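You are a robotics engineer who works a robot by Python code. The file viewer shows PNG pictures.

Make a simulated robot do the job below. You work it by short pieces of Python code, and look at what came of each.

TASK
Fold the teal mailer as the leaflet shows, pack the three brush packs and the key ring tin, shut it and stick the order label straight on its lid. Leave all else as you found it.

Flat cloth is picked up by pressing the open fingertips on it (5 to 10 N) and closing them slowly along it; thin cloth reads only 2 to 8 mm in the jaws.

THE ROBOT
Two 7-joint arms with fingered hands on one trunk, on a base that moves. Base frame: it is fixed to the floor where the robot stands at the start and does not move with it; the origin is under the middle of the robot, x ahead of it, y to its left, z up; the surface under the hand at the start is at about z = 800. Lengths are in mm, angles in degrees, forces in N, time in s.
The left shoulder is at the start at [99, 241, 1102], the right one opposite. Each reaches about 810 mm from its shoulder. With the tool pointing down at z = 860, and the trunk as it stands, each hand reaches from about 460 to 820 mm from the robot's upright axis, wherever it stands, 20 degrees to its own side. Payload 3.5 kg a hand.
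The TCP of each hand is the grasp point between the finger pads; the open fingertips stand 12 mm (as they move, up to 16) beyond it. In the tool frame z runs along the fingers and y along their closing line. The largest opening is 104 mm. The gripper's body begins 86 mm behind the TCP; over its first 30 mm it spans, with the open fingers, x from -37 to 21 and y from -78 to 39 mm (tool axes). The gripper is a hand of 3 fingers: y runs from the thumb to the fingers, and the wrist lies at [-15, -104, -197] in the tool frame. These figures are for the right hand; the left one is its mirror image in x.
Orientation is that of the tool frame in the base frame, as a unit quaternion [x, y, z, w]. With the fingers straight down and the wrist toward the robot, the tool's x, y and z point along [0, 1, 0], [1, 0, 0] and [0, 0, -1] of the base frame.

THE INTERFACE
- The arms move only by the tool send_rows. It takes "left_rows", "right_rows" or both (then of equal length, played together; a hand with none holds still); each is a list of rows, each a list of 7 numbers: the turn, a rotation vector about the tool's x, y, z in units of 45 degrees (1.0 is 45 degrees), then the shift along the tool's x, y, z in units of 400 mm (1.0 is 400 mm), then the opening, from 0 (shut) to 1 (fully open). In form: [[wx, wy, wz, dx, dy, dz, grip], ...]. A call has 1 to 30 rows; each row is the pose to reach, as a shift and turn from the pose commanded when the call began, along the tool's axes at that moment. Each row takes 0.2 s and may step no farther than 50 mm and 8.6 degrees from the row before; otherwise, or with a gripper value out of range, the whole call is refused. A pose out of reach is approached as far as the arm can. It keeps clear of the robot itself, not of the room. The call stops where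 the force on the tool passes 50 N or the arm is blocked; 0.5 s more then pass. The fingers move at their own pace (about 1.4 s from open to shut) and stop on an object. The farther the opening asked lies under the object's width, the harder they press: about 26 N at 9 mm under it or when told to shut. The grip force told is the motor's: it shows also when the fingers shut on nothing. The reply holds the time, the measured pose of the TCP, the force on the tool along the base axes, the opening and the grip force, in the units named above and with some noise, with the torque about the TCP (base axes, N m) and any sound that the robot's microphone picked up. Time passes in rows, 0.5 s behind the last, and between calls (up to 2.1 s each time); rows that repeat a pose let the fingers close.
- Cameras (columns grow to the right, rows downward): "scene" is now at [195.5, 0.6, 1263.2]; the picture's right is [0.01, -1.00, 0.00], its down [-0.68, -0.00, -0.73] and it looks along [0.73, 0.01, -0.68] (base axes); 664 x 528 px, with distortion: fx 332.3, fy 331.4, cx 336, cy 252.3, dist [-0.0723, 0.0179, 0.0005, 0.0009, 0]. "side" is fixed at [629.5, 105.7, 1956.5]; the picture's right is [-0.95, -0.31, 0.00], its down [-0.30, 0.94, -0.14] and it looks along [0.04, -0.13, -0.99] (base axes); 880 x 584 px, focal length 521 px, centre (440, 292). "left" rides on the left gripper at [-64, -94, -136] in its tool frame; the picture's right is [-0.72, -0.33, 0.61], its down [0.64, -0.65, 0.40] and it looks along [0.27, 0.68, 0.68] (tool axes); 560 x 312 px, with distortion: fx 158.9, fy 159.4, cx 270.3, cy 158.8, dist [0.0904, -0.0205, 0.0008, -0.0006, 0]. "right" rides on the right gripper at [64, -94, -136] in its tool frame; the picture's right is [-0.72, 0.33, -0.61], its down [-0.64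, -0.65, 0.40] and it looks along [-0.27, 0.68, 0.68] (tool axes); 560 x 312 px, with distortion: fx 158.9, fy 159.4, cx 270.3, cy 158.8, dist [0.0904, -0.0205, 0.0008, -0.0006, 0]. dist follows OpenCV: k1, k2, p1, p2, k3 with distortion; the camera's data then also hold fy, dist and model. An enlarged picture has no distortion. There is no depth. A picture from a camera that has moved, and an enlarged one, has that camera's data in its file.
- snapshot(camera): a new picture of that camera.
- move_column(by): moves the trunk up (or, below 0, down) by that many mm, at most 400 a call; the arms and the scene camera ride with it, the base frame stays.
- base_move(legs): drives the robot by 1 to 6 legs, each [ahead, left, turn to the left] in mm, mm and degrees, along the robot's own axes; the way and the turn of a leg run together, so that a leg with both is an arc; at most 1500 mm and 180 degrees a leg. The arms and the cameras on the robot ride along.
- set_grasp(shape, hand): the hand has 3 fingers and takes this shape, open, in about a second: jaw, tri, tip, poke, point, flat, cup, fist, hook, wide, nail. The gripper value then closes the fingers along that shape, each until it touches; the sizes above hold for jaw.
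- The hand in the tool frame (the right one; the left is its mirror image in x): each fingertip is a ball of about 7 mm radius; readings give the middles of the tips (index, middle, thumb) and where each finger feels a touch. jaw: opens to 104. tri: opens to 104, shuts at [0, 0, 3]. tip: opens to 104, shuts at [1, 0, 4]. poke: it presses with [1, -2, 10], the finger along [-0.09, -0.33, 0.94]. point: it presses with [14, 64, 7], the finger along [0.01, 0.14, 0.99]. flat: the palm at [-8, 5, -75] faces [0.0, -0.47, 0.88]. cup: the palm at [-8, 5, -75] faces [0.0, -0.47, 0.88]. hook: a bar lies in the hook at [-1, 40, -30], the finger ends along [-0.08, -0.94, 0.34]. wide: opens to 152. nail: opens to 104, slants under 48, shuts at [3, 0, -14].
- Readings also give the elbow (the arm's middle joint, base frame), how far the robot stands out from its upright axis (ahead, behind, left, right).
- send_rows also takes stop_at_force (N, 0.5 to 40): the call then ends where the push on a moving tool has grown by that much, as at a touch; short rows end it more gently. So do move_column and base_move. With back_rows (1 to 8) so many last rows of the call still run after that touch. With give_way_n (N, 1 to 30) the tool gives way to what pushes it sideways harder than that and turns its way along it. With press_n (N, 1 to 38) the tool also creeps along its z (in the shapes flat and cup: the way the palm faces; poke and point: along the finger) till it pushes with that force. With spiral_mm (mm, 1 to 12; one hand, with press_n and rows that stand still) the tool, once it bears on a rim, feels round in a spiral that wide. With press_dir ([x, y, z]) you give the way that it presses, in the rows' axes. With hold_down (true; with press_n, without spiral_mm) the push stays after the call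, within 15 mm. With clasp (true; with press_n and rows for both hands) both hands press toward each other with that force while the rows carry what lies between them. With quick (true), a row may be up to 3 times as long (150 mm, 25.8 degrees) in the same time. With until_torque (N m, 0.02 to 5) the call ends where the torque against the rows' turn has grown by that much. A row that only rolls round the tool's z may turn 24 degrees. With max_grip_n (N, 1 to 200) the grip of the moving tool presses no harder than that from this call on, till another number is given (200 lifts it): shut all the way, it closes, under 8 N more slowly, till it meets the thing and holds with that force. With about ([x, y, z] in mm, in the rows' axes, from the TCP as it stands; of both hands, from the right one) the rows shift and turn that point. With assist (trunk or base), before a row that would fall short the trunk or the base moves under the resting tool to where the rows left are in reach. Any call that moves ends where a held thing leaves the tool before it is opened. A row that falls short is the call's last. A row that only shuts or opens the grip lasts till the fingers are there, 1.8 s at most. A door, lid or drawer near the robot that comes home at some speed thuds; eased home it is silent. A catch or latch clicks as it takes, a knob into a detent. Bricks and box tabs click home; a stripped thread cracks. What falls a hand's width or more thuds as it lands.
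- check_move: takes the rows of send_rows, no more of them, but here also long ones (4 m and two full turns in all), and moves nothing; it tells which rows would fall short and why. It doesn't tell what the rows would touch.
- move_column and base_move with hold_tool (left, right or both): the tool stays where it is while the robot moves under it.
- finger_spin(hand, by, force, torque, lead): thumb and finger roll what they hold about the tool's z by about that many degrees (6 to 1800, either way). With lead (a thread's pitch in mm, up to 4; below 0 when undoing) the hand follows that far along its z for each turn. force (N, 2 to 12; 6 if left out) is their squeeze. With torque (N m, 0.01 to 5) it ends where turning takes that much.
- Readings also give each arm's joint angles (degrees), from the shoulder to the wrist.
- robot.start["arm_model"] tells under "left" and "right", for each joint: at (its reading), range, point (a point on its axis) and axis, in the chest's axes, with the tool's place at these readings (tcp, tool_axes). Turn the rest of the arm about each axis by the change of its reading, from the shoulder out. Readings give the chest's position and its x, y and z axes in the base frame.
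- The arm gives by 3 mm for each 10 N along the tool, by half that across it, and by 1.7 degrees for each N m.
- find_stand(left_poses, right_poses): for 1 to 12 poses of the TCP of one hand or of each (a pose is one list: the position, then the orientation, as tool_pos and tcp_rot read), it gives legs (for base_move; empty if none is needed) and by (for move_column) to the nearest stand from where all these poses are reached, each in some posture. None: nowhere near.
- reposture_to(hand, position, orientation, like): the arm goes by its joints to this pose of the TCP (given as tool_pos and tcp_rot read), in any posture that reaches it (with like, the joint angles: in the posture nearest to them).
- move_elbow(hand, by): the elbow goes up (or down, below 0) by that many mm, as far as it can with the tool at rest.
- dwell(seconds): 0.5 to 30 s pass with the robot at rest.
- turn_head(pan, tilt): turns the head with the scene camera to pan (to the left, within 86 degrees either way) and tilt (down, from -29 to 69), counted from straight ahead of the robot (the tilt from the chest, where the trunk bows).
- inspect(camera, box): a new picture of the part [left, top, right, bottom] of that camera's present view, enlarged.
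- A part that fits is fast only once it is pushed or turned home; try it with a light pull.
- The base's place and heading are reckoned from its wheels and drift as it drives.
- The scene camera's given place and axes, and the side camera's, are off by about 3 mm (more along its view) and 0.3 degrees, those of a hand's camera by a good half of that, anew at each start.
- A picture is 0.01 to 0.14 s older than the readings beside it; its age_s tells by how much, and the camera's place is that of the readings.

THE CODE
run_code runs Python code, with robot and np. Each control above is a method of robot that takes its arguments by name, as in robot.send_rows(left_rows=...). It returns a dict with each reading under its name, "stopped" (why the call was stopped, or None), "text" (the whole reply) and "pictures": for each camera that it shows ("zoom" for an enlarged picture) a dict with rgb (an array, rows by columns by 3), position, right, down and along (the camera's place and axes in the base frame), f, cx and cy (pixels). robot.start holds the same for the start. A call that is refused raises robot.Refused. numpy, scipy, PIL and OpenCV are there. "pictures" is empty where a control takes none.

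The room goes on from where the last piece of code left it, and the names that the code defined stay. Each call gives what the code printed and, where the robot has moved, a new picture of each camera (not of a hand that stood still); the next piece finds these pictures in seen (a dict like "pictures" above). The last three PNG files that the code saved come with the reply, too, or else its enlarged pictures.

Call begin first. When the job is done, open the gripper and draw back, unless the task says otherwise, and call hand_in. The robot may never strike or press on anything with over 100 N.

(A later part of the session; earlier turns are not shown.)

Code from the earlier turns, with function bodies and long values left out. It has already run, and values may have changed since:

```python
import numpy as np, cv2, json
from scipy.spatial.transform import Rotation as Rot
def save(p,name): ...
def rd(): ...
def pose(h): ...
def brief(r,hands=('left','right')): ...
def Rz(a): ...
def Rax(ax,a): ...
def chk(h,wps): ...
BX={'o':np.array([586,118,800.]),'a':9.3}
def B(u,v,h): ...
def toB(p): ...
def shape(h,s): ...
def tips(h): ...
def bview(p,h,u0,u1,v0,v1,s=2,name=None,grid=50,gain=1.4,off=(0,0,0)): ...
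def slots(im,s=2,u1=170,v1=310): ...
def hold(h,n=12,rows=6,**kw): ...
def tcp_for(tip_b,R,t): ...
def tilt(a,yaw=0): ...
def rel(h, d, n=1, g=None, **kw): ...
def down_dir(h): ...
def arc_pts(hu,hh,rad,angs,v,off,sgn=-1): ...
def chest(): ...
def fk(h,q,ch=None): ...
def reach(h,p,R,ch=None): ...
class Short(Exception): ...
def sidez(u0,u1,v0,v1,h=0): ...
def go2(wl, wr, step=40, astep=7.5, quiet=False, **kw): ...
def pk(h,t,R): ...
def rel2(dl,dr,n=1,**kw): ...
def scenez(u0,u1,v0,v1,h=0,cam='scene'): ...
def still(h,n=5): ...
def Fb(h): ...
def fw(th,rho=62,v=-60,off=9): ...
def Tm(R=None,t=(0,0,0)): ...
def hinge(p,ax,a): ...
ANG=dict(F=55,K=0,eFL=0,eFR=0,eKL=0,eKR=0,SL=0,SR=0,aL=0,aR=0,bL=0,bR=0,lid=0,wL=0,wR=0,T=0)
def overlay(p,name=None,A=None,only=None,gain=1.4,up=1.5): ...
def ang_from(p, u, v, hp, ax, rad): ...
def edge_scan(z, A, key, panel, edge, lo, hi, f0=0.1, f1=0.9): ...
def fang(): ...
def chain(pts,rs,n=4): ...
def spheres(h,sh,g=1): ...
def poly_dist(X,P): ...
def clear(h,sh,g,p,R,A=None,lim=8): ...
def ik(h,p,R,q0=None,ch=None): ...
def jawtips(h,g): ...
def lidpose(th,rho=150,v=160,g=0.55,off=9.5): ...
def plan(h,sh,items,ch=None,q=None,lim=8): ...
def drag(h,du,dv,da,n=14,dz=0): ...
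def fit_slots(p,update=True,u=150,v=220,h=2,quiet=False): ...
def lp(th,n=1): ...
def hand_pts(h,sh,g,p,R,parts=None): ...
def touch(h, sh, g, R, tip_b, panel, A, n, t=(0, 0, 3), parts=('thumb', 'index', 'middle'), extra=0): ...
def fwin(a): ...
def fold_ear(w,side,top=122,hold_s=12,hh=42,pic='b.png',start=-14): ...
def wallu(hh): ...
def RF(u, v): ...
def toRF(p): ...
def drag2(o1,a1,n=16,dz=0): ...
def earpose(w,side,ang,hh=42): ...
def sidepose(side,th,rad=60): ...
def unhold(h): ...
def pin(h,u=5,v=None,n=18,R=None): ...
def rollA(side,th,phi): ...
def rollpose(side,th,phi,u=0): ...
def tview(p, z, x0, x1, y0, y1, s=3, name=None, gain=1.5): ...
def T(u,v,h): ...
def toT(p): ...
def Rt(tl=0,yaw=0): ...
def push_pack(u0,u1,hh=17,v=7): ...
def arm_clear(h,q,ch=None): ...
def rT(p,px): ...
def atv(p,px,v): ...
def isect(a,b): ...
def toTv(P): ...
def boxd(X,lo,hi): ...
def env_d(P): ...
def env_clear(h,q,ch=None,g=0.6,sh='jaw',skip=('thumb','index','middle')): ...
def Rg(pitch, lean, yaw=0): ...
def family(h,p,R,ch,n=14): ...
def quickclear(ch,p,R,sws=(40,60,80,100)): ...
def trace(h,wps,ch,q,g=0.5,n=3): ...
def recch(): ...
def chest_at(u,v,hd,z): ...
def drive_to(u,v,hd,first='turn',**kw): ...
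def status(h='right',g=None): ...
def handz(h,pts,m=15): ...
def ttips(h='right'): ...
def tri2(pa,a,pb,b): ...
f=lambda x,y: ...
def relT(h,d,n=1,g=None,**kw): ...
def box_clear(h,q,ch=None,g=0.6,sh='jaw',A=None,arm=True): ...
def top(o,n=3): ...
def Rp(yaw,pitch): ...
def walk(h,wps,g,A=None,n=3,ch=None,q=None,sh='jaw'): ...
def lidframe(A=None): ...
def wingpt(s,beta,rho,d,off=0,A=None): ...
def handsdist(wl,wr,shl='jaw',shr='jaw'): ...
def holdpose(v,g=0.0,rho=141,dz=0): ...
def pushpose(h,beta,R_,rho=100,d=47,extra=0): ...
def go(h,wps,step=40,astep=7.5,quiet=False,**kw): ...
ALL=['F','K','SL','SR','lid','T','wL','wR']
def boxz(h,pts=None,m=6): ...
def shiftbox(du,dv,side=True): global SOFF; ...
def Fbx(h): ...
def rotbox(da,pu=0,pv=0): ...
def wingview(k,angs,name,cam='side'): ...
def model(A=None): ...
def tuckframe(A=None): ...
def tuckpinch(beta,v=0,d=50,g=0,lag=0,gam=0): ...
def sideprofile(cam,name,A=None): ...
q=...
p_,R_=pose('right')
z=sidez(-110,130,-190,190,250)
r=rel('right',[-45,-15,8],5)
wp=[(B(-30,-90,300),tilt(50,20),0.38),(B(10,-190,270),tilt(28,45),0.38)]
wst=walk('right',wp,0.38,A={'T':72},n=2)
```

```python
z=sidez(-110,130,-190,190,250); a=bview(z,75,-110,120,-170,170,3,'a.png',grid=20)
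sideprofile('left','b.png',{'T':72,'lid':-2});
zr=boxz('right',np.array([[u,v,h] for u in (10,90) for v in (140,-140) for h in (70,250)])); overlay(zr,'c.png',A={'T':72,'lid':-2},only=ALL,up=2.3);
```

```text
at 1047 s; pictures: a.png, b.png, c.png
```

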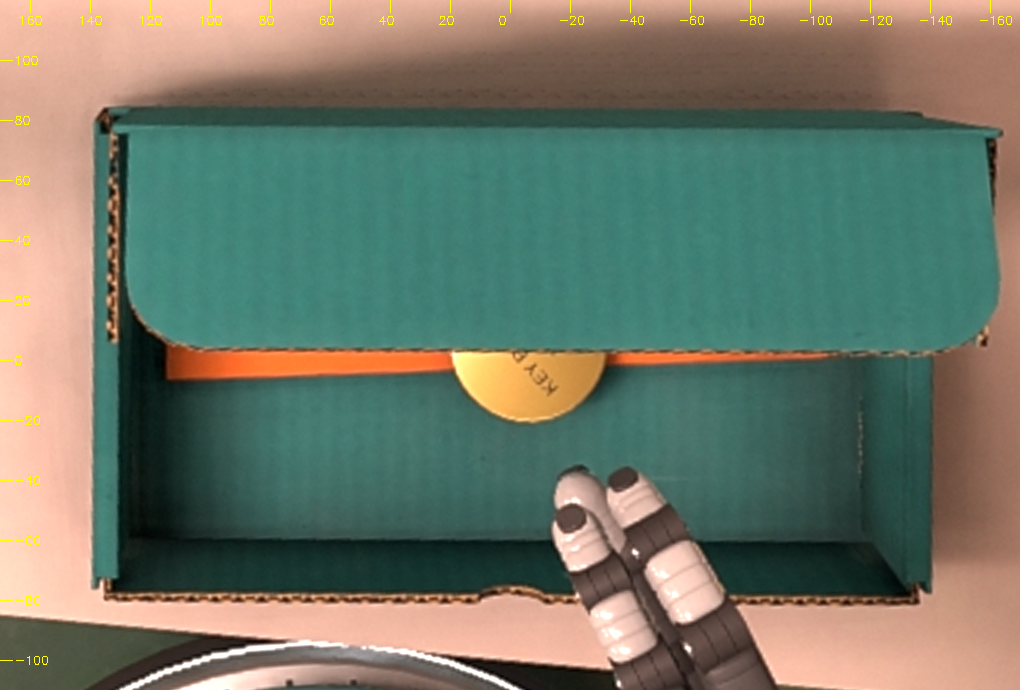

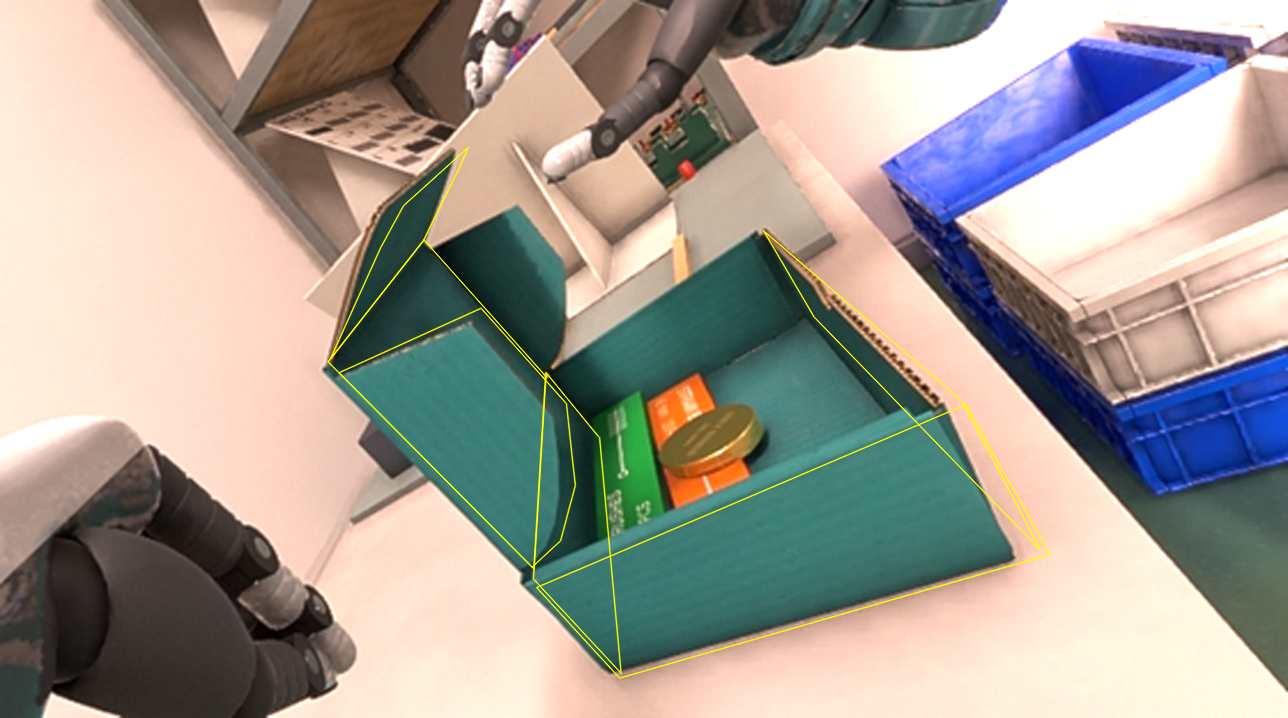

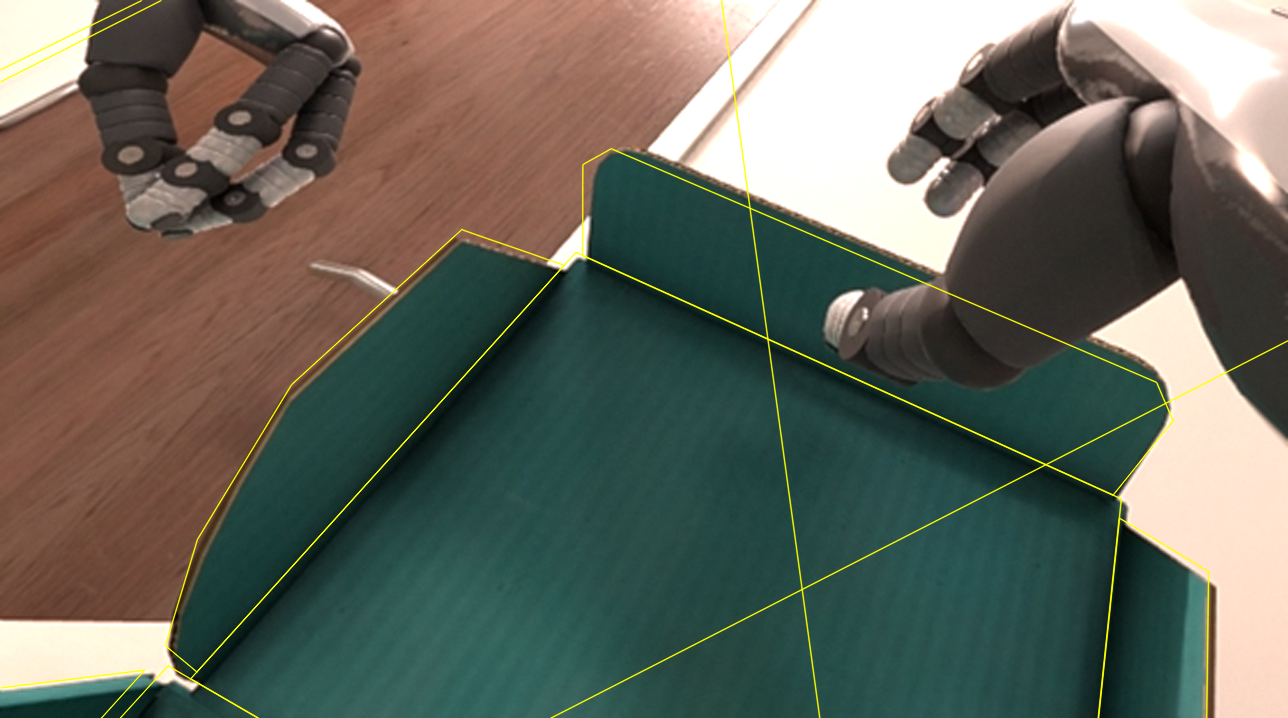

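```python
ANG.update(F=87.4,K=87,lid=-0.5,T=69); shiftbox(0.5,-1.5,side=False)
def TH(th,be=None):
    A={'lid':th-ANG['K']}
    if be is not None: A['T']=be
    return A
def corner(th,be,v=15,d=44,g=0.52,gap=0,gam=0):
    A=TH(th,be); o,er,nin=lidframe(A); c,ed,no=tuckframe(A)
    t=c+d*ed+9*no; ix,md,tb=jawtips('right',g); fm=(ix+md)/2; L=np.hypot(*(fm-tb)[1:]); off=np.degrees(np.arctan2((fm-tb)[2],(fm-tb)[1]))
    n=(t-o)@nin+9+gap; rho=(t-o)@er-np.sqrt(L*L-n*n); f=o+rho*er-(9+gap)*nin
    al=np.degrees(np.arctan2((f-t)[2],(f-t)[0]))+off
    R_=tilt(al,0)*Rot.from_rotvec([0,np.radians(gam),0]); return (tcp_for(t+[0,v,0],R_,tb),R_,g),al,rho
def backstop(gap=0,v=50,h=60,lean=8,g=0.95):
    ix,md,tb=jawtips('left',g)
    R0=Rz(BX['a'])*Rot.from_rotvec([-np.radians(lean),0,0])*Rz(-BX['a'])*tilt(0,-90-3.2)
    return (tcp_for([82+7.5+gap,v+52,h-7],R0,tb),R0,g)
q=np.array([118,10,-96,80,78,-80,70.]); bs=backstop()
ql,e=ik('left',bs[0],bs[1],np.array([90,20,-100,60,70,-90,130.])); print('backstop',np.round(toB(bs[0])),np.round(ql),e,reach('left',bs[0],bs[1]),[np.round(toB(bs[0]+bs[1].apply(t))).tolist() for t in jawtips('left',0.95)])
for th,be in ((87,69),(87,85),(87,100),(105,100),(125,100),(140,100),(150,100),(160,100)):
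    w_,al,rho=corner(th,be); q,e=ik('right',w_[0],w_[1],q); o=box_clear('right',q,None,0.52,'jaw',TH(th,be))
    print(th,be,np.round(toB(w_[0])),'tilt %.0f rho %.0f d%.0f e%.0f'%(al,rho,reach('right',w_[0],w_[1]),e),np.round(q).astype(int).tolist(),top(o,4),'hh %.0f'%handsdist(bs,w_),top(box_clear('left',ql,None,0.95,'jaw',TH(th,be)),3))
```

```text
backstop [86. 47. 63.] [ 80.  21. -86.  59. 118. -54. -67.] 0.008398135583002616 533.8305484575301 [[77.0, -8.0, 67.0], [94.0, -11.0, 67.0], [90.0, 102.0, 53.0]]
87 69 [ 77.  15. 228.] tilt -48 rho 122 d624 e29 [104, -18, -98, 11, 105, -98, 25] [('middle/lid', -9), ('index/lid', -8), ('thumb/T', -8), ('index/T', 2)] hh 30 [('wrist/wL', -20), ('wrist/lid', -20), ('palm/lid', -19)]
87 85 [ 73.  15. 219.] tilt -42 rho 116 d599 e11 [104, -18, -98, 12, 102, -96, 25] [('index/lid', -6), ('middle/lid', -6), ('thumb/T', -3), ('index/T', 12)] hh 24 [('wrist/wL', -20), ('wrist/lid', -20), ('palm/lid', -19)]
87 100 [ 72.  15. 209.] tilt -40 rho 107 d588 e3 [103, -18, -96, 12, 99, -94, 25] [('index/lid', -2), ('middle/lid', -1), ('thumb/T', 0), ('index/T', 20)] hh 16 [('wrist/wL', -20), ('wrist/lid', -20), ('palm/lid', -19)]
105 100 [ 32.  15. 200.] tilt -22 rho 107 d485 e0 [108, 9, -98, 79, 87, -79, 66] [('index/lid', 0), ('thumb/T', 0), ('middle/lid', 0), ('index/T', 22)] hh 18 [('index/lid', -9), ('index/K', -6), ('thumb/lid', -4)]
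125 100 [ -7.  15. 176.] tilt -2 rho 107 d384 e0 [106, 16, -101, 109, 58, -79, 94] [('index/lid', 0), ('thumb/T', 0), ('middle/lid', 0), ('index/T', 22)] hh 35 [('index/lid', -9), ('index/K', -6), ('thumb/K', -3)]
140 100 [-29.  15. 149.] tilt 13 rho 107 d332 e0 [103, 14, -110, 122, 35, -88, 112] [('index/lid', 0), ('thumb/T', 0), ('middle/lid', 0), ('index/T', 22)] hh 53 [('index/lid', -9), ('index/K', -6), ('thumb/lid', -3)]
150 100 [-40.  15. 129.] tilt 23 rho 107 d319 e0 [97, 10, -116, 125, 19, -98, 120] [('index/lid', 0), ('thumb/T', 0), ('middle/lid', 0), ('index/T', 22)] hh 66 [('index/lid', -8), ('index/K', -6), ('thumb/K', -3)]
160 100 [-47.  15. 107.] tilt 33 rho 107 d325 e0 [71, 16, -106, 124, -13, -105, 100] [('index/lid', 0), ('thumb/T', 0), ('middle/lid', 0), ('thumb/F', 5)] hh 77 [('index/lid', -9), ('index/K', -6), ('thumb/K', -3)]
at 1047 s; pictures: none, as the robot has not moved
```

```python
def corner(th,be,v=5,d=44,g=0.52,gap=0,gam=22):
    A=TH(th,be); o,er,nin=lidframe(A); c,ed,no=tuckframe(A); t=c+d*ed+9*no+[0,v,0]; ix,md,tb=jawtips('right',g)
    Rb0=Rz(-BX['a'])
    def dist(al):
        R_=Rb0*tilt(al,0)*Rot.from_rotvec([0,np.radians(gam),0]); fs=[t+R_.apply(f-tb) for f in (ix,md)]
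        return min(-(f-o)@nin for f in fs)-9-gap,fs
    lo,hi=th-180+5,th-180+85
    for i in range(22):
        m=(lo+hi)/2
        if dist(m)[0]>0: hi=m
        else: lo=m
    R_=tilt(m,0)*Rot.from_rotvec([0,np.radians(gam),0]); return (tcp_for(t,R_,tb),R_,g),m,np.round([(f-o)@er for f in dist(m)[1]])
def backstop(gap=0,v=45,h=58,lean=5,g=0.95):
    ix,md,tb=jawtips('left',g)
    R0=Rz(BX['a'])*Rot.from_rotvec([-np.radians(lean),0,0])*Rz(-BX['a'])*tilt(0,-90+3.0)
    return (tcp_for([82+8.5+gap,v+55,h-5],R0,tb),R0,g)
for bu in (-452,-432):
    ch=chest_at(bu,290,-0.4,1200); print(bu); q=np.array([100,20,-80,60,78,-70,70.]); bs=backstop()
    ql,e=ik('left',bs[0],bs[1],np.array([80,20,-86,60,118,-54,-67.]),ch); print('backstop',np.round(ql),e,reach('left',bs[0],bs[1],ch),[np.round(toB(bs[0]+bs[1].apply(t))).tolist() for t in jawtips('left',0.95)])
    for th,be in ((87,69),(87,85),(87,100),(105,100),(125,100),(140,100),(150,100),(160,100)):
        w_,al,rho=corner(th,be); q,e=ik('right',w_[0],w_[1],q,ch); o=box_clear('right',q,ch,0.52,'jaw',TH(th,be))
        print(th,be,np.round(toB(w_[0])),'tilt %.0f rho %s d%.0f e%.0f'%(al,rho,reach('right',w_[0],w_[1],ch),e),np.round(q).astype(int).tolist(),top(o,4),'hh %.0f'%handsdist(bs,w_),top(box_clear('left',ql,ch,0.95,'jaw',TH(th,be)),3) if th>120 else '')
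```

```text
-452
backstop [ 76.  20. -79.  60. 104. -54. -55.] 0.005784005435386779 530.8506614622229 [[90.0, -12.0, 61.0], [107.0, -13.0, 61.0], [90.0, 100.0, 53.0]]
87 69 [ 78.   4. 229.] tilt -45 rho [127. 121.] d579 e0 [101, -4, -90, 26, 110, -91, 39] [('middle/lid', 0), ('thumb/T', 0), ('index/lid', 4), ('index/T', 15)] hh 39 
87 85 [ 74.   4. 220.] tilt -39 rho [121. 115.] d554 e0 [101, 7, -91, 48, 107, -82, 49] [('thumb/T', 0), ('middle/lid', 0), ('index/lid', 3), ('index/T', 17)] hh 34 
87 100 [ 72.   4. 210.] tilt -37 rho [112. 106.] d543 e0 [100, 9, -90, 54, 104, -79, 52] [('thumb/T', 0), ('middle/lid', 0), ('index/lid', 3), ('index/T', 21)] hh 26 
105 100 [ 32.   4. 201.] tilt -19 rho [112. 106.] d441 e0 [97, 25, -88, 93, 80, -67, 75] [('thumb/T', 0), ('middle/lid', 0), ('index/lid', 3), ('index/T', 21)] hh 29 
125 100 [ -7.   4. 177.] tilt 1 rho [112. 106.] d342 e0 [86, 33, -86, 120, 43, -69, 94] [('thumb/T', 0), ('middle/lid', 0), ('index/lid', 3), ('index/T', 21)] hh 47 [('thumb/K', -2), ('thumb/lid', -2), ('index/K', 0)]
140 100 [-30.   4. 151.] tilt 16 rho [112. 106.] d298 e0 [71, 35, -86, 130, 12, -74, 98] [('thumb/T', 0), ('middle/lid', 0), ('index/lid', 3), ('index/T', 21)] hh 64 [('thumb/lid', -2), ('thumb/K', -2), ('index/K', 0)]
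150 100 [-41.   4. 130.] tilt 26 rho [112. 106.] d292 e0 [55, 36, -83, 131, -10, -72, 94] [('thumb/T', 0), ('middle/lid', 0), ('index/lid', 3), ('index/T', 21)] hh 77 [('thumb/K', -2), ('thumb/lid', -2), ('index/K', 0)]
160 100 [-48.   4. 109.] tilt 36 rho [112. 106.] d307 e0 [42, 36, -81, 128, -32, -65, 95] [('thumb/T', 0), ('middle/lid', 0), ('index/lid', 3), ('thumb/F', 5)] hh 88 [('thumb/K', -2), ('thumb/lid', -2), ('index/K', 0)]
-432
backstop [ 75.  24. -80.  69. 102. -52. -50.] 0.0007746584144673584 511.9431615802387 [[90.0, -12.0, 61.0], [107.0, -13.0, 61.0], [90.0, 100.0, 53.0]]
87 69 [ 78.   4. 229.] tilt -45 rho [127. 121.] d559 e0 [101, 5, -91, 44, 111, -87, 49] [('thumb/T', 0), ('middle/lid', 0), ('index/lid', 4), ('index/T', 15)] hh 39 
87 85 [ 74.   4. 220.] tilt -39 rho [121. 115.] d534 e0 [101, 11, -91, 59, 106, -80, 55] [('thumb/T', 0), ('middle/lid', 0), ('index/lid', 3), ('index/T', 17)] hh 34 
87 100 [ 72.   4. 210.] tilt -37 rho [112. 106.] d524 e0 [100, 13, -90, 63, 103, -77, 57] [('thumb/T', 0), ('middle/lid', 0), ('index/lid', 3), ('index/T', 21)] hh 26 
105 100 [ 32.   4. 201.] tilt -19 rho [112. 106.] d422 e0 [97, 27, -88, 99, 78, -68, 79] [('thumb/T', 0), ('middle/lid', 0), ('index/lid', 3), ('index/T', 21)] hh 29 
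125 100 [ -7.   4. 177.] tilt 1 rho [112. 106.] d324 e0 [86, 34, -87, 124, 42, -71, 98] [('thumb/T', 0), ('middle/lid', 0), ('index/lid', 3), ('index/T', 21)] hh 47 [('thumb/K', -2), ('thumb/lid', -2), ('index/K', 0)]
140 100 [-30.   4. 151.] tilt 16 rho [112. 106.] d282 e0 [71, 35, -88, 134, 10, -77, 100] [('thumb/T', 0), ('middle/lid', 0), ('index/lid', 3), ('index/T', 21)] hh 64 [('thumb/lid', -2), ('thumb/K', -2), ('index/K', 0)]
150 100 [-41.   4. 130.] tilt 26 rho [112. 106.] d278 e0 [53, 36, -83, 135, -13, -75, 93] [('thumb/T', 0), ('middle/lid', 0), ('index/lid', 3), ('index/T', 21)] hh 77 [('thumb/K', -2), ('thumb/lid', -2), ('index/K', 0)]
160 100 [-48.   4. 109.] tilt 36 rho [112. 106.] d295 e0 [38, 36, -81, 131, -35, -67, 93] [('thumb/T', 0), ('middle/lid', 0), ('index/lid', 3), ('thumb/F', 5)] hh 88 [('thumb/K', -2), ('thumb/lid', -2), ('index/K', 0)]
at 1047 s; pictures: none, as the robot has not moved
```

```python
Ry_=lambda g: Rot.from_rotvec([0,np.radians(g),0])
def thumbpose(th,be,al,v=5,d=44,g=0.52,off=0,gam=22):
    c,ed,no=tuckframe(TH(th,be)); R_=tilt(al,0)*Ry_(gam); return (tcp_for(c+d*ed+(9+off)*no+[0,v,0],R_,jawtips('right',g)[2]),R_,g)
pre=thumbpose(86.5,69,-30,off=22)
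wp=[(B(-5,8,295),tilt(72,0)*Ry_(26),0.52),(B(50,10,320),tilt(30,0)*Ry_(22),0.52),(B(85,5,290),tilt(-10,0)*Ry_(22),0.52),pre]
wst=walk('right',wp,0.52,n=2); print(wst)
bs=backstop(); wl=[(B(85,245,140),tilt(15,-75),0.6),(bs[0]+Rz(BX['a']).apply([12,190,25]),bs[1],0.95)]
wl_=walk('left',wl,0.95,n=2); print(wl_)
assert wst>8 and wl_>15
go('right',wp,quiet=True,step=30); go('left',wl,quiet=True); brief(rd()); print(tips('right'))
sideprofile('left','b.png');
```

```text
[ 20. 274. 266.] d320 e0 [51, 39, -82, 125, -74, -56, 113] [('thumb/T', 42), ('middle/T', 45), ('index/T', 50)]
[ 28. 285. 295.] d295 e0 [53, 36, -76, 131, -54, -57, 98] [('thumb/T', 35), ('middle/T', 66), ('index/T', 69)]
[ 55. 288. 308.] d286 e0 [63, 32, -68, 133, -12, -68, 82] [('thumb/T', 29), ('middle/T', 71), ('index/T', 73)]
[ 82. 292. 320.] d331 e0 [83, 29, -67, 122, 24, -76, 83] [('thumb/T', 40), ('middle/T', 84), ('index/T', 87)]
[100. 291. 305.] d395 e0 [95, 27, -73, 106, 52, -73, 80] [('thumb/T', 36), ('middle/T', 68), ('middle/lid', 70)]
[118. 290. 290.] d473 e0 [102, 20, -79, 83, 78, -73, 67] [('thumb/T', 37), ('middle/T', 49), ('middle/lid', 49)]
[122. 290. 273.] d509 e0 [104, 16, -84, 70, 91, -74, 60] [('thumb/T', 30), ('middle/T', 32), ('middle/lid', 32)]
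[126. 290. 257.] d545 e0 [105, 9, -88, 53, 101, -79, 51] [('middle/T', 21), ('middle/lid', 21), ('thumb/T', 22)]
21.368903075518755
[ 92. 544. 157.] d461 e0 [59, 60, -51, 87, 120, -53, -60] [('index/lid', 73), ('index/wL', 73), ('middle/lid', 79)]
[ 96. 529. 140.] d474 e0 [59, 51, -46, 82, 107, -65, -56] [('index/lid', 55), ('index/wL', 55), ('middle/lid', 59)]
[107. 524. 112.] d501 e0 [63, 45, -49, 73, 103, -71, -63] [('index/lid', 49), ('index/wL', 49), ('middle/lid', 53)]
[117. 520.  85.] d527 e0 [68, 38, -56, 62, 102, -75, -70] [('index/SL', 38), ('index/K', 40), ('index/lid', 46)]
37.81944875970647
t=1053.1 stop=None
 left p=[550.6 232.3 885.4] F=[ 0.6  0.1 -0.9] w=93.7 gf=0.1 y=[0.27, -0.96, 0.09] z=[0.02, -0.09, -1.0] j=[78, 42, -78, 62, 118, -66, -74]
 right p=[ 589.9    4.6 1054.4] F=[0.1 0.1 0.7] w=50.8 gf=0.0 y=[0.85, 0.18, -0.5] z=[-0.53, 0.27, -0.8] j=[94, 6, -65, 52, 80, -89, 51]
  left joints allow a turn about the tool's z of: [30.0, -40.0]
[[123.8  12.4 235.6]
 [119.9  -3.5 230.6]
 [ 63.7   5.6 269. ]]
at 1053 s; pictures: scene, right, left, side, b.png
```

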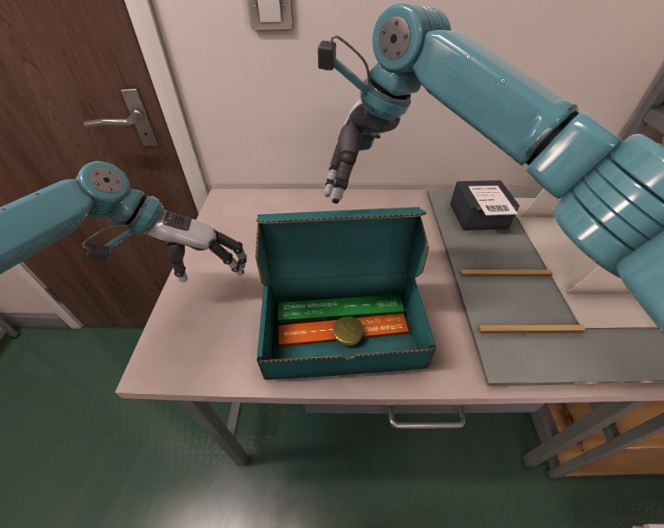

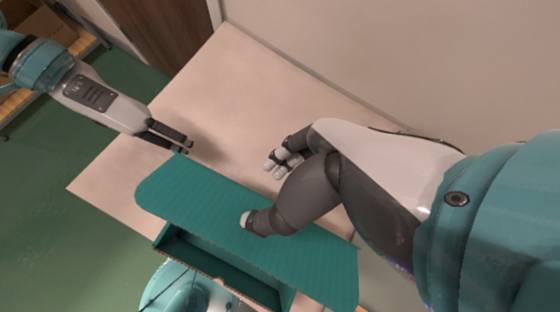

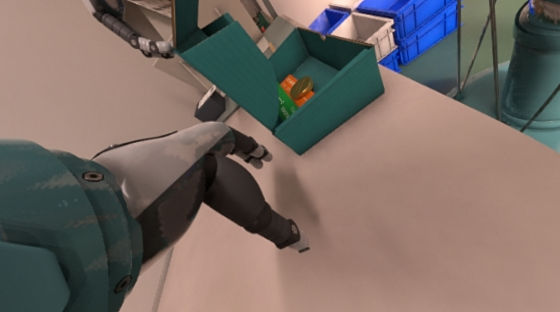

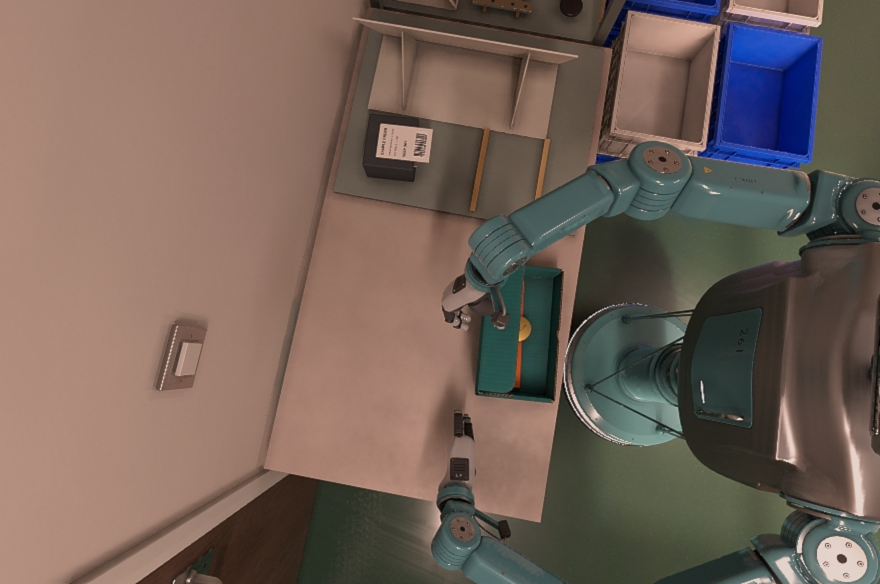

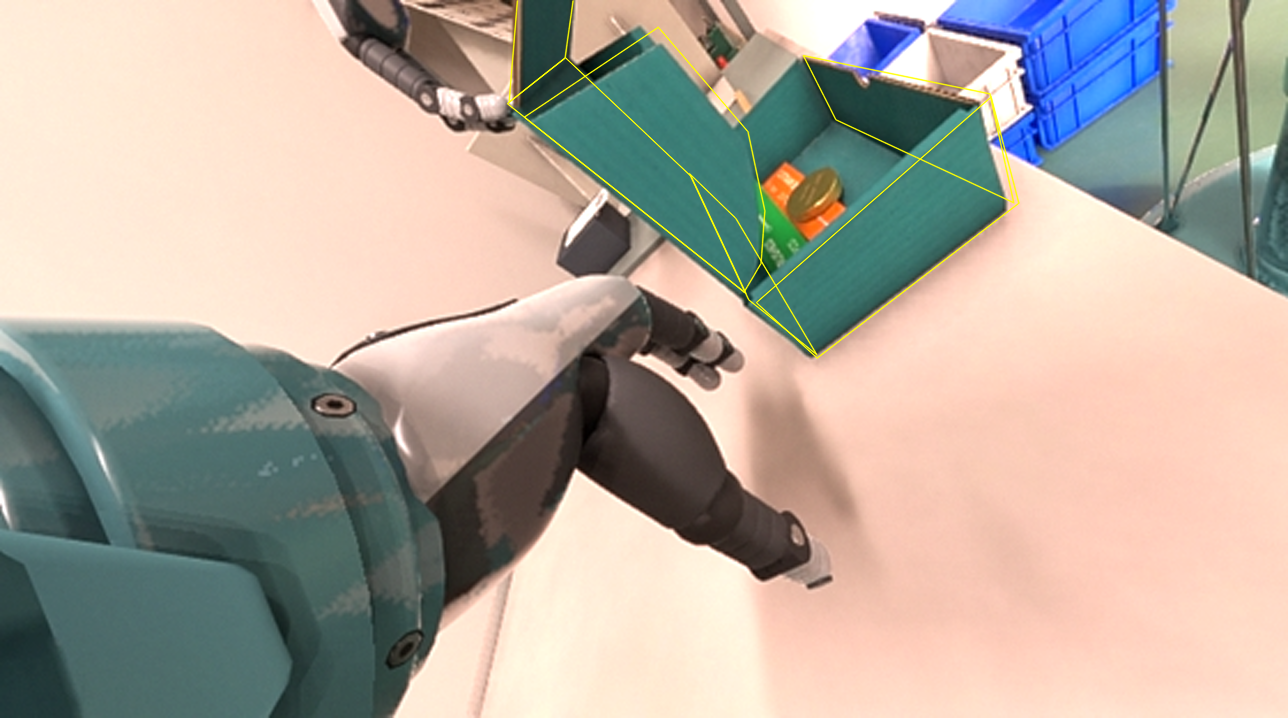

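```python
alE=corner(86.5,98)[1]; print(alE)
wp=[thumbpose(86.5,69,-32,off=6)+(3,)]+[thumbpose(86.5,b,al)+(2,) for b,al in ((69,-33),(77,-34.5),(85,-36),(92,alE+1),(98,alE))]
print([round(reach('right',w_[0],w_[1])) for w_ in wp])
r=go('right',wp,quiet=True,stop_at_force=12); print(r['stopped'],Fbx('right'),r.get('right_touch'),r['right_gripper_width']); print(tips('right'))
sideprofile('left','a.png',TH(86.5,98))
if not r['stopped']:
    r=go('right',[corner(t,98)[0]+(2,) for t in (90,93,96.5,100)],quiet=True,stop_at_force=10); print(r['stopped'],Fbx('right'),r.get('right_touch'),r['right_gripper_width'])
    sideprofile('left','b.png',TH(100,98)); z=sidez(-110,130,-190,190,250); a=bview(z,75,-110,120,-170,170,3,'c.png',grid=20)
```

```text
-37.4402961730957
[543, 544, 545, 546, 546, 548]
None [-0.7  1.4  4.5] [None, None, [-2.5, -34.5, 8.3]] 54.1
[[100.    9.9 191.5]
 [ 95.4  -6.  187.1]
 [ 43.4   3.7 234.1]]
None [-0.4  0.4  4.7] [None, None, [-3.1, -31.8, 7.9]] 53.0
at 1058 s; pictures: scene, right, side, a.png, b.png, c.png
```

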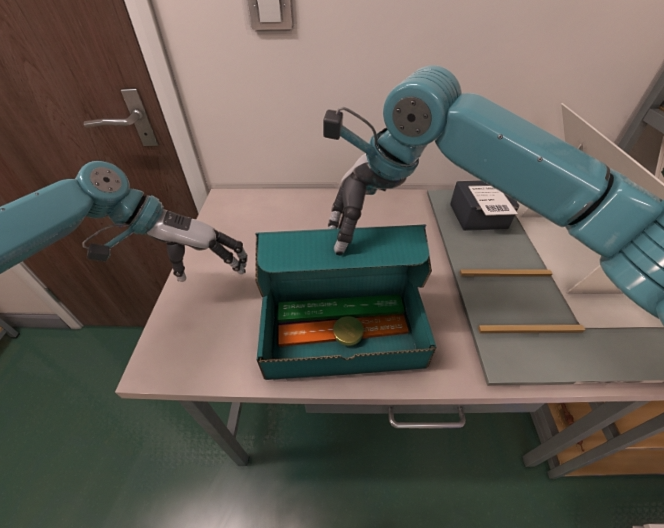

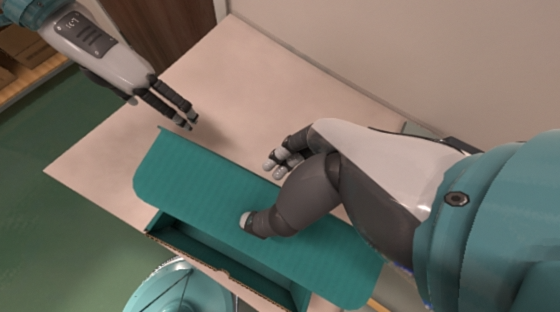

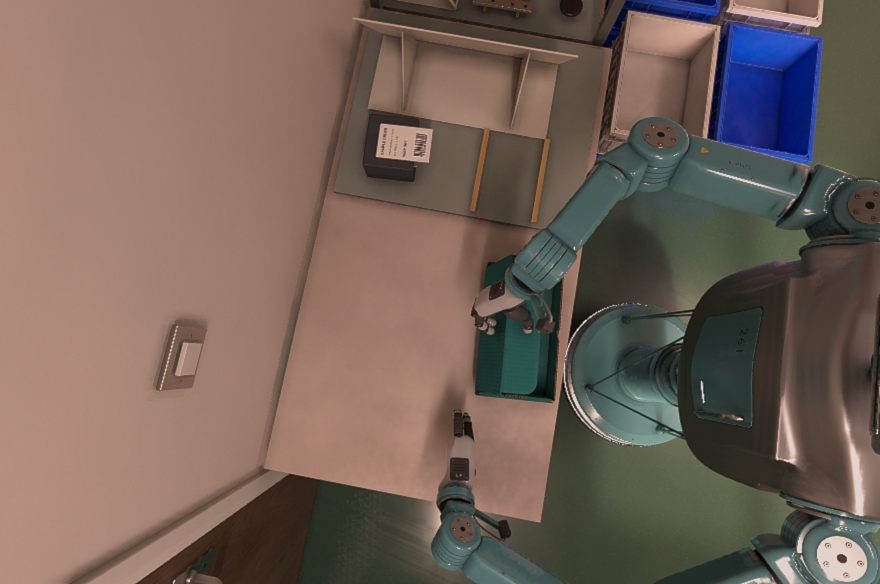

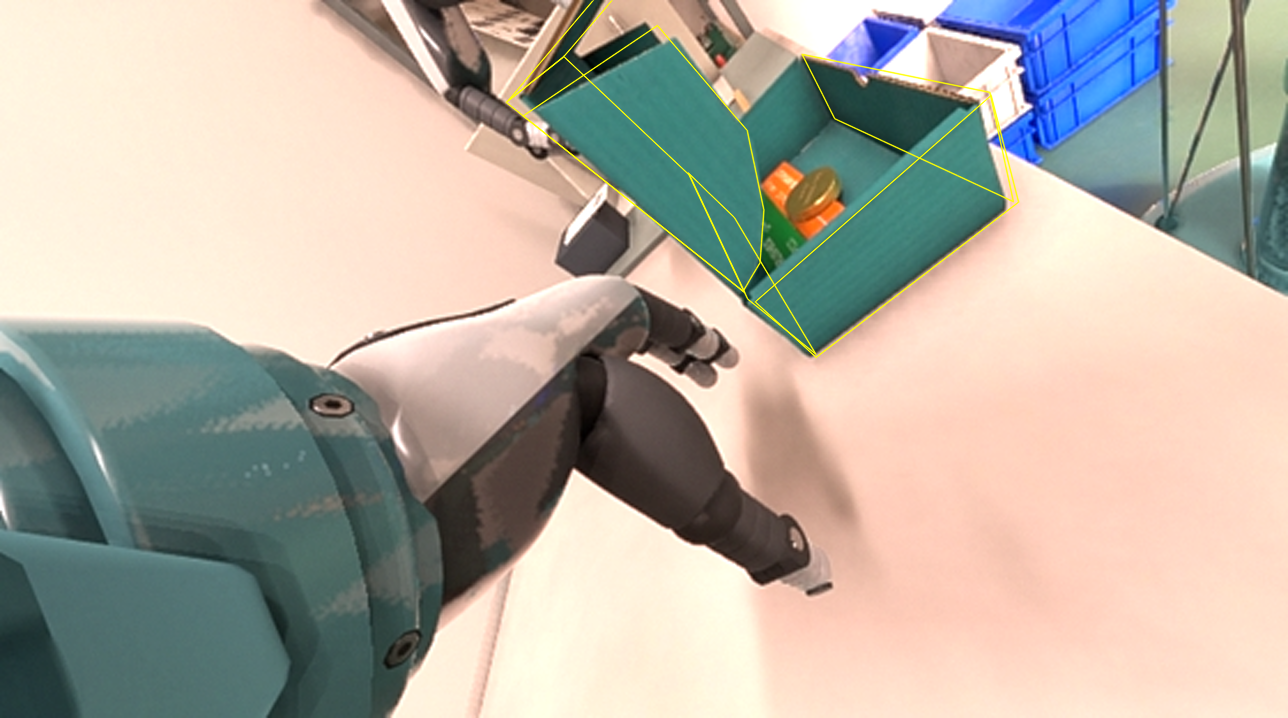

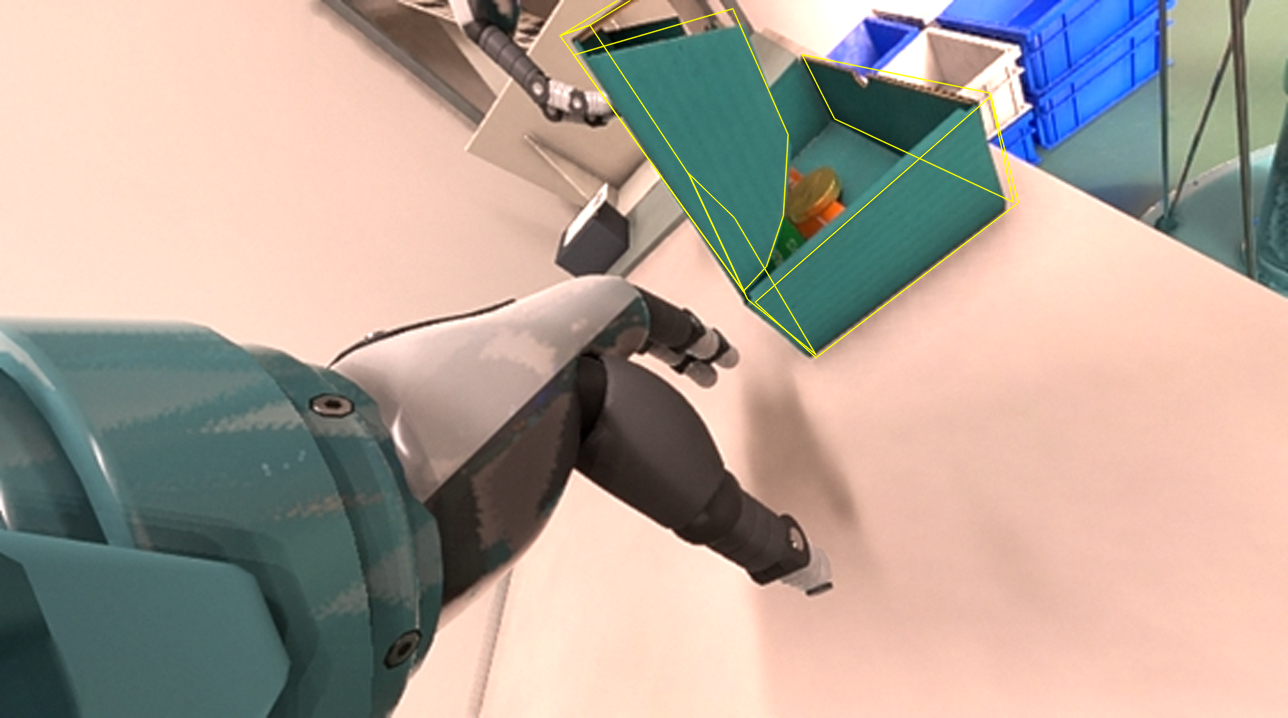

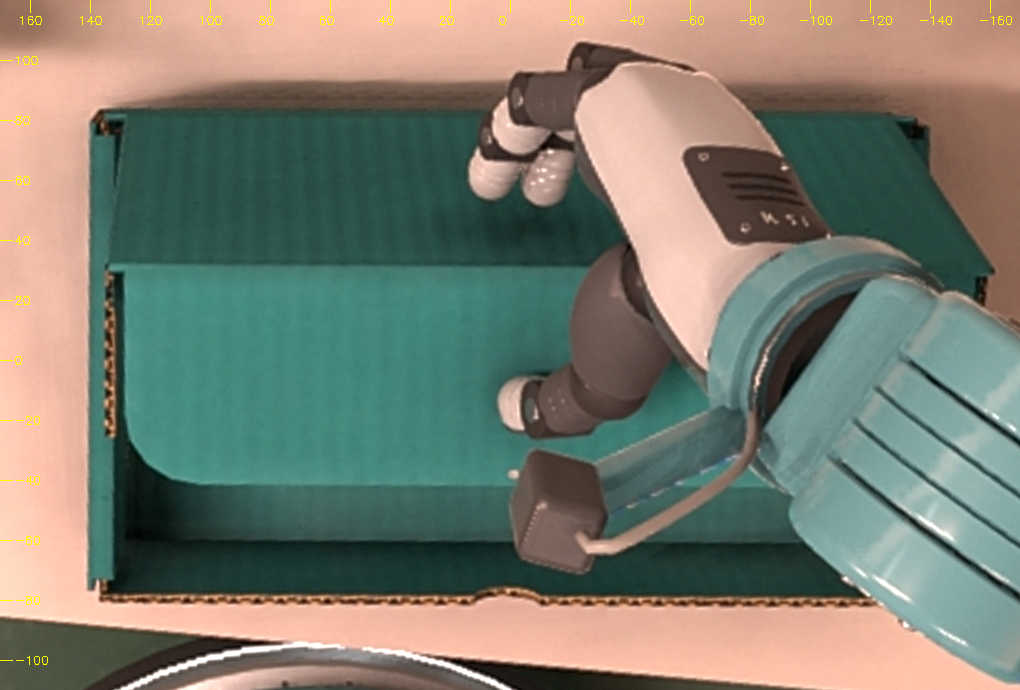

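```python
for ts in ((104,108,112),(115,118,122)):
    r=go('right',[corner(t,98)[0]+(2,) for t in ts],quiet=True,stop_at_force=8); print(ts[-1],r['stopped'],Fbx('right'),r.get('right_touch'),r['right_gripper_width'])
    if r['stopped']: break
z=boxz('left',np.array([[u,v,h] for u in (-90,95) for v in (140,) for h in (0,200)])); overlay(z,'b.png',A=TH(ts[-1],98),only=['F','lid','T'],up=2.3)
z=sidez(-110,130,-190,190,250); a=bview(z,75,-110,120,-170,170,3,'c.png',grid=20)
z=scenez(-90,90,-150,150,200); save(z,'a.png')
```

```text
112 None [-1.1 -0.1  4. ] [None, None, [-2.5, -32.4, 7.7]] 53.6
122 None [-1.8  1.3  4.5] [None, None, [-1.3, -30.7, 7.6]] 53.5
at 1062 s; pictures: scene, right, side, b.png, c.png, a.png
```

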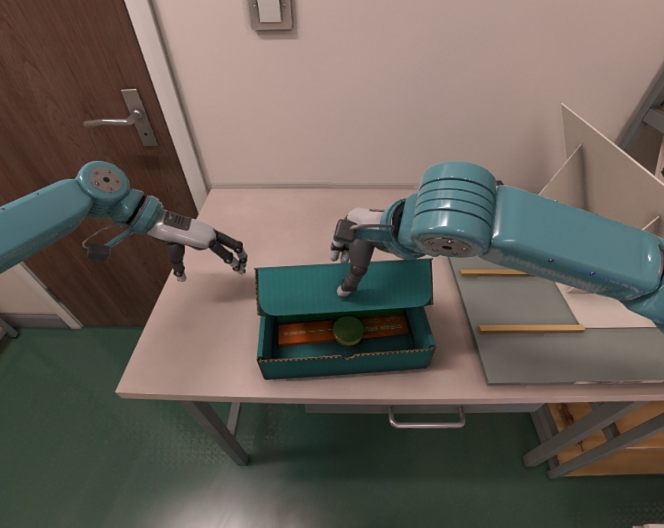

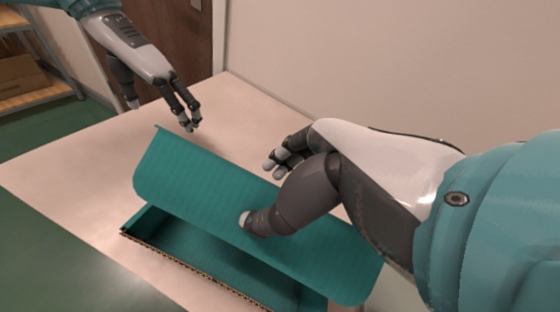

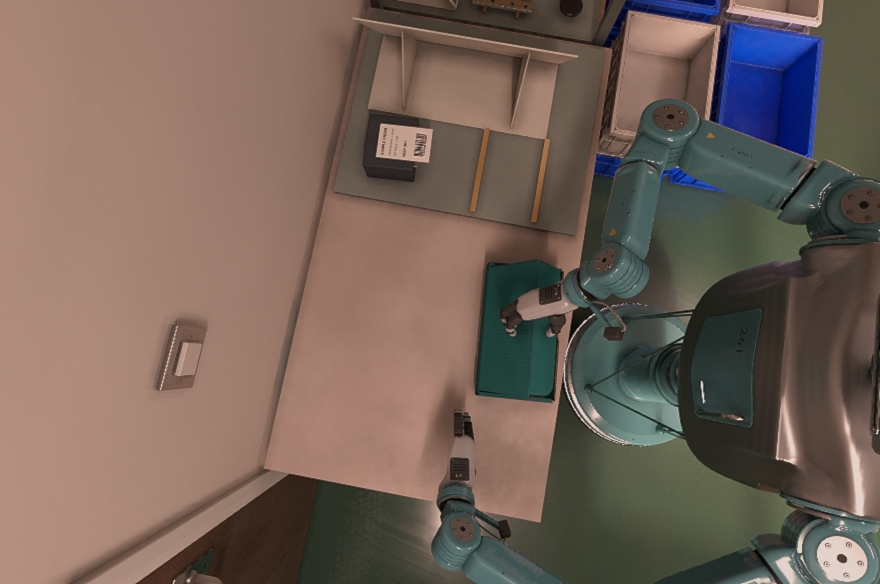

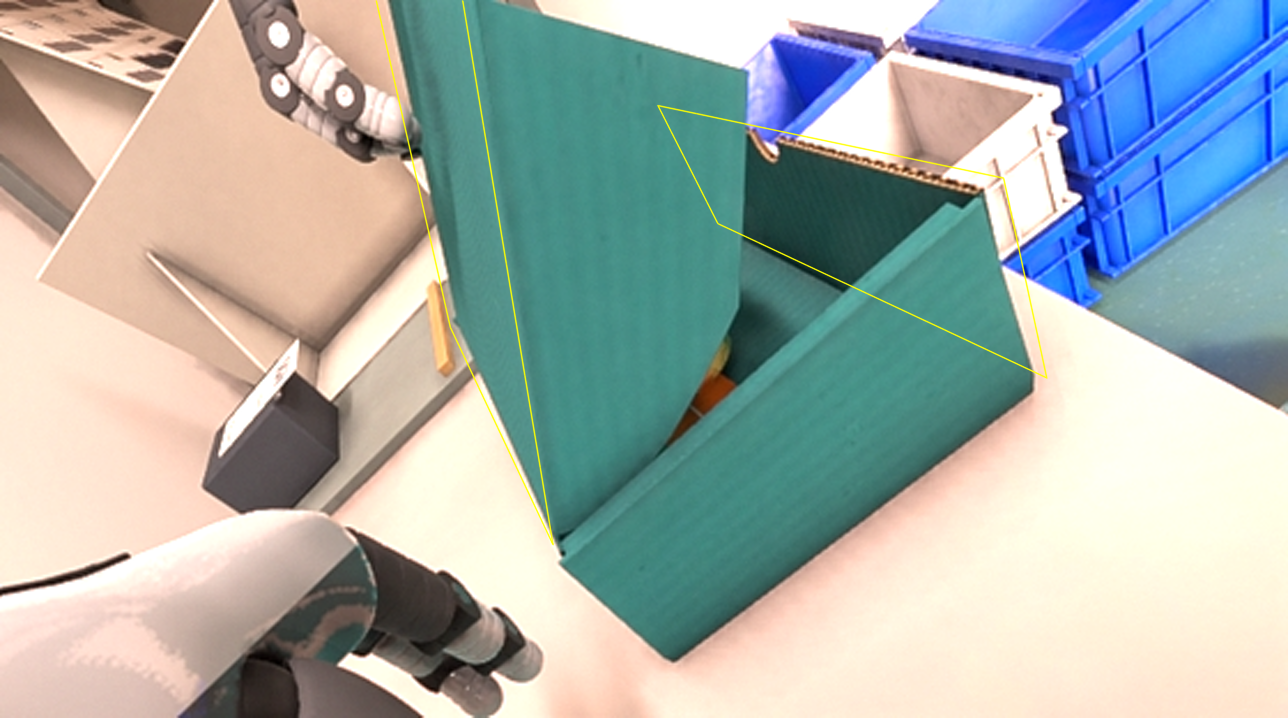

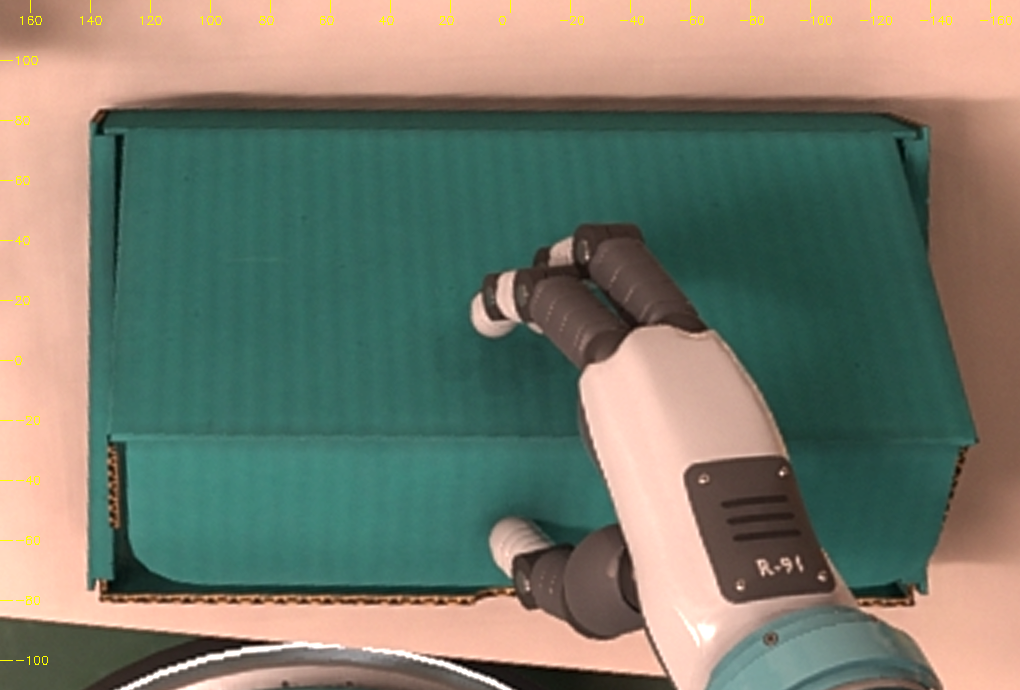

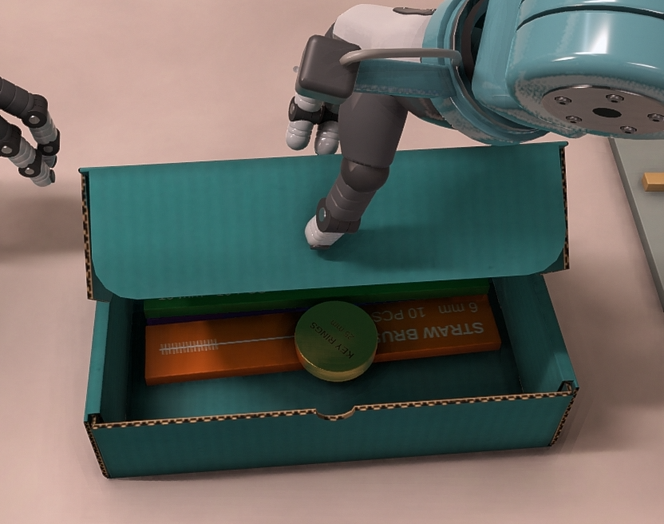

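```python
ANG['K']=89.7; ANG.update(TH(123.2,96))
def backstop(gap=0,v=45,h=56,lean=5,g=0.95):
    ix,md,tb=jawtips('left',g)
    R0=Rz(BX['a'])*Rot.from_rotvec([-np.radians(lean),0,0])*Rz(-BX['a'])*tilt(0,-90+3.0)
    return (tcp_for([79+8+gap,v+55,h-5],R0,tb),R0,g)
b1=backstop(16); b2=backstop(6)
wl=[(b1[0]+Rz(BX['a']).apply([0,150,15]),b1[1],0.95),b1,b2]
print(walk('left',wl,0.95,n=2),handsdist(b2,(*pose('right'),0.52)))
r=go('left',wl,quiet=True,step=30,stop_at_force=4); print(r['stopped'],tips('left'),r.get('left_touch'))
z=sidez(-110,130,-190,190,250); a=bview(z,60,-110,130,-170,170,3,'c.png',grid=20)
z=boxz('left',np.array([[u,v,h] for u in (50,110) for v in (140,-30) for h in (20,90)])); overlay(z,'b.png',only=['K'],up=2.3)
```

```text
[119. 500.  79.] d526 e0 [72, 38, -67, 63, 109, -68, -70] [('index/SL', 22), ('index/K', 25), ('index/lid', 31)]
[122. 480.  73.] d527 e0 [70, 35, -62, 62, 103, -69, -68] [('index/SL', 16), ('index/K', 17), ('index/lid', 19)]
[128. 405.  65.] d531 e0 [71, 26, -64, 60, 99, -65, -62] [('index/K', 16), ('index/lid', 16), ('thumb/SL', 29)]
[135. 330.  58.] d545 e0 [73, 16, -69, 53, 98, -60, -58] [('cam/wL', 12), ('cam/lid', 12), ('thumb/K', 13)]
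[130. 330.  58.] d540 e0 [71, 16, -66, 56, 95, -61, -57] [('thumb/K', 8), ('thumb/lid', 8), ('cam/wL', 9)]
[125. 330.  58.] d535 e0 [70, 17, -65, 58, 93, -62, -55] [('thumb/K', 3), ('thumb/lid', 3), ('index/K', 5)]
3.174028440055766 49.46613797065976
None [[ 93.9 -13.5  57.3]
 [111.  -12.7  57.5]
 [ 94.   98.8  49.5]] None
at 1070 s; pictures: scene, left, side, c.png, b.png
```

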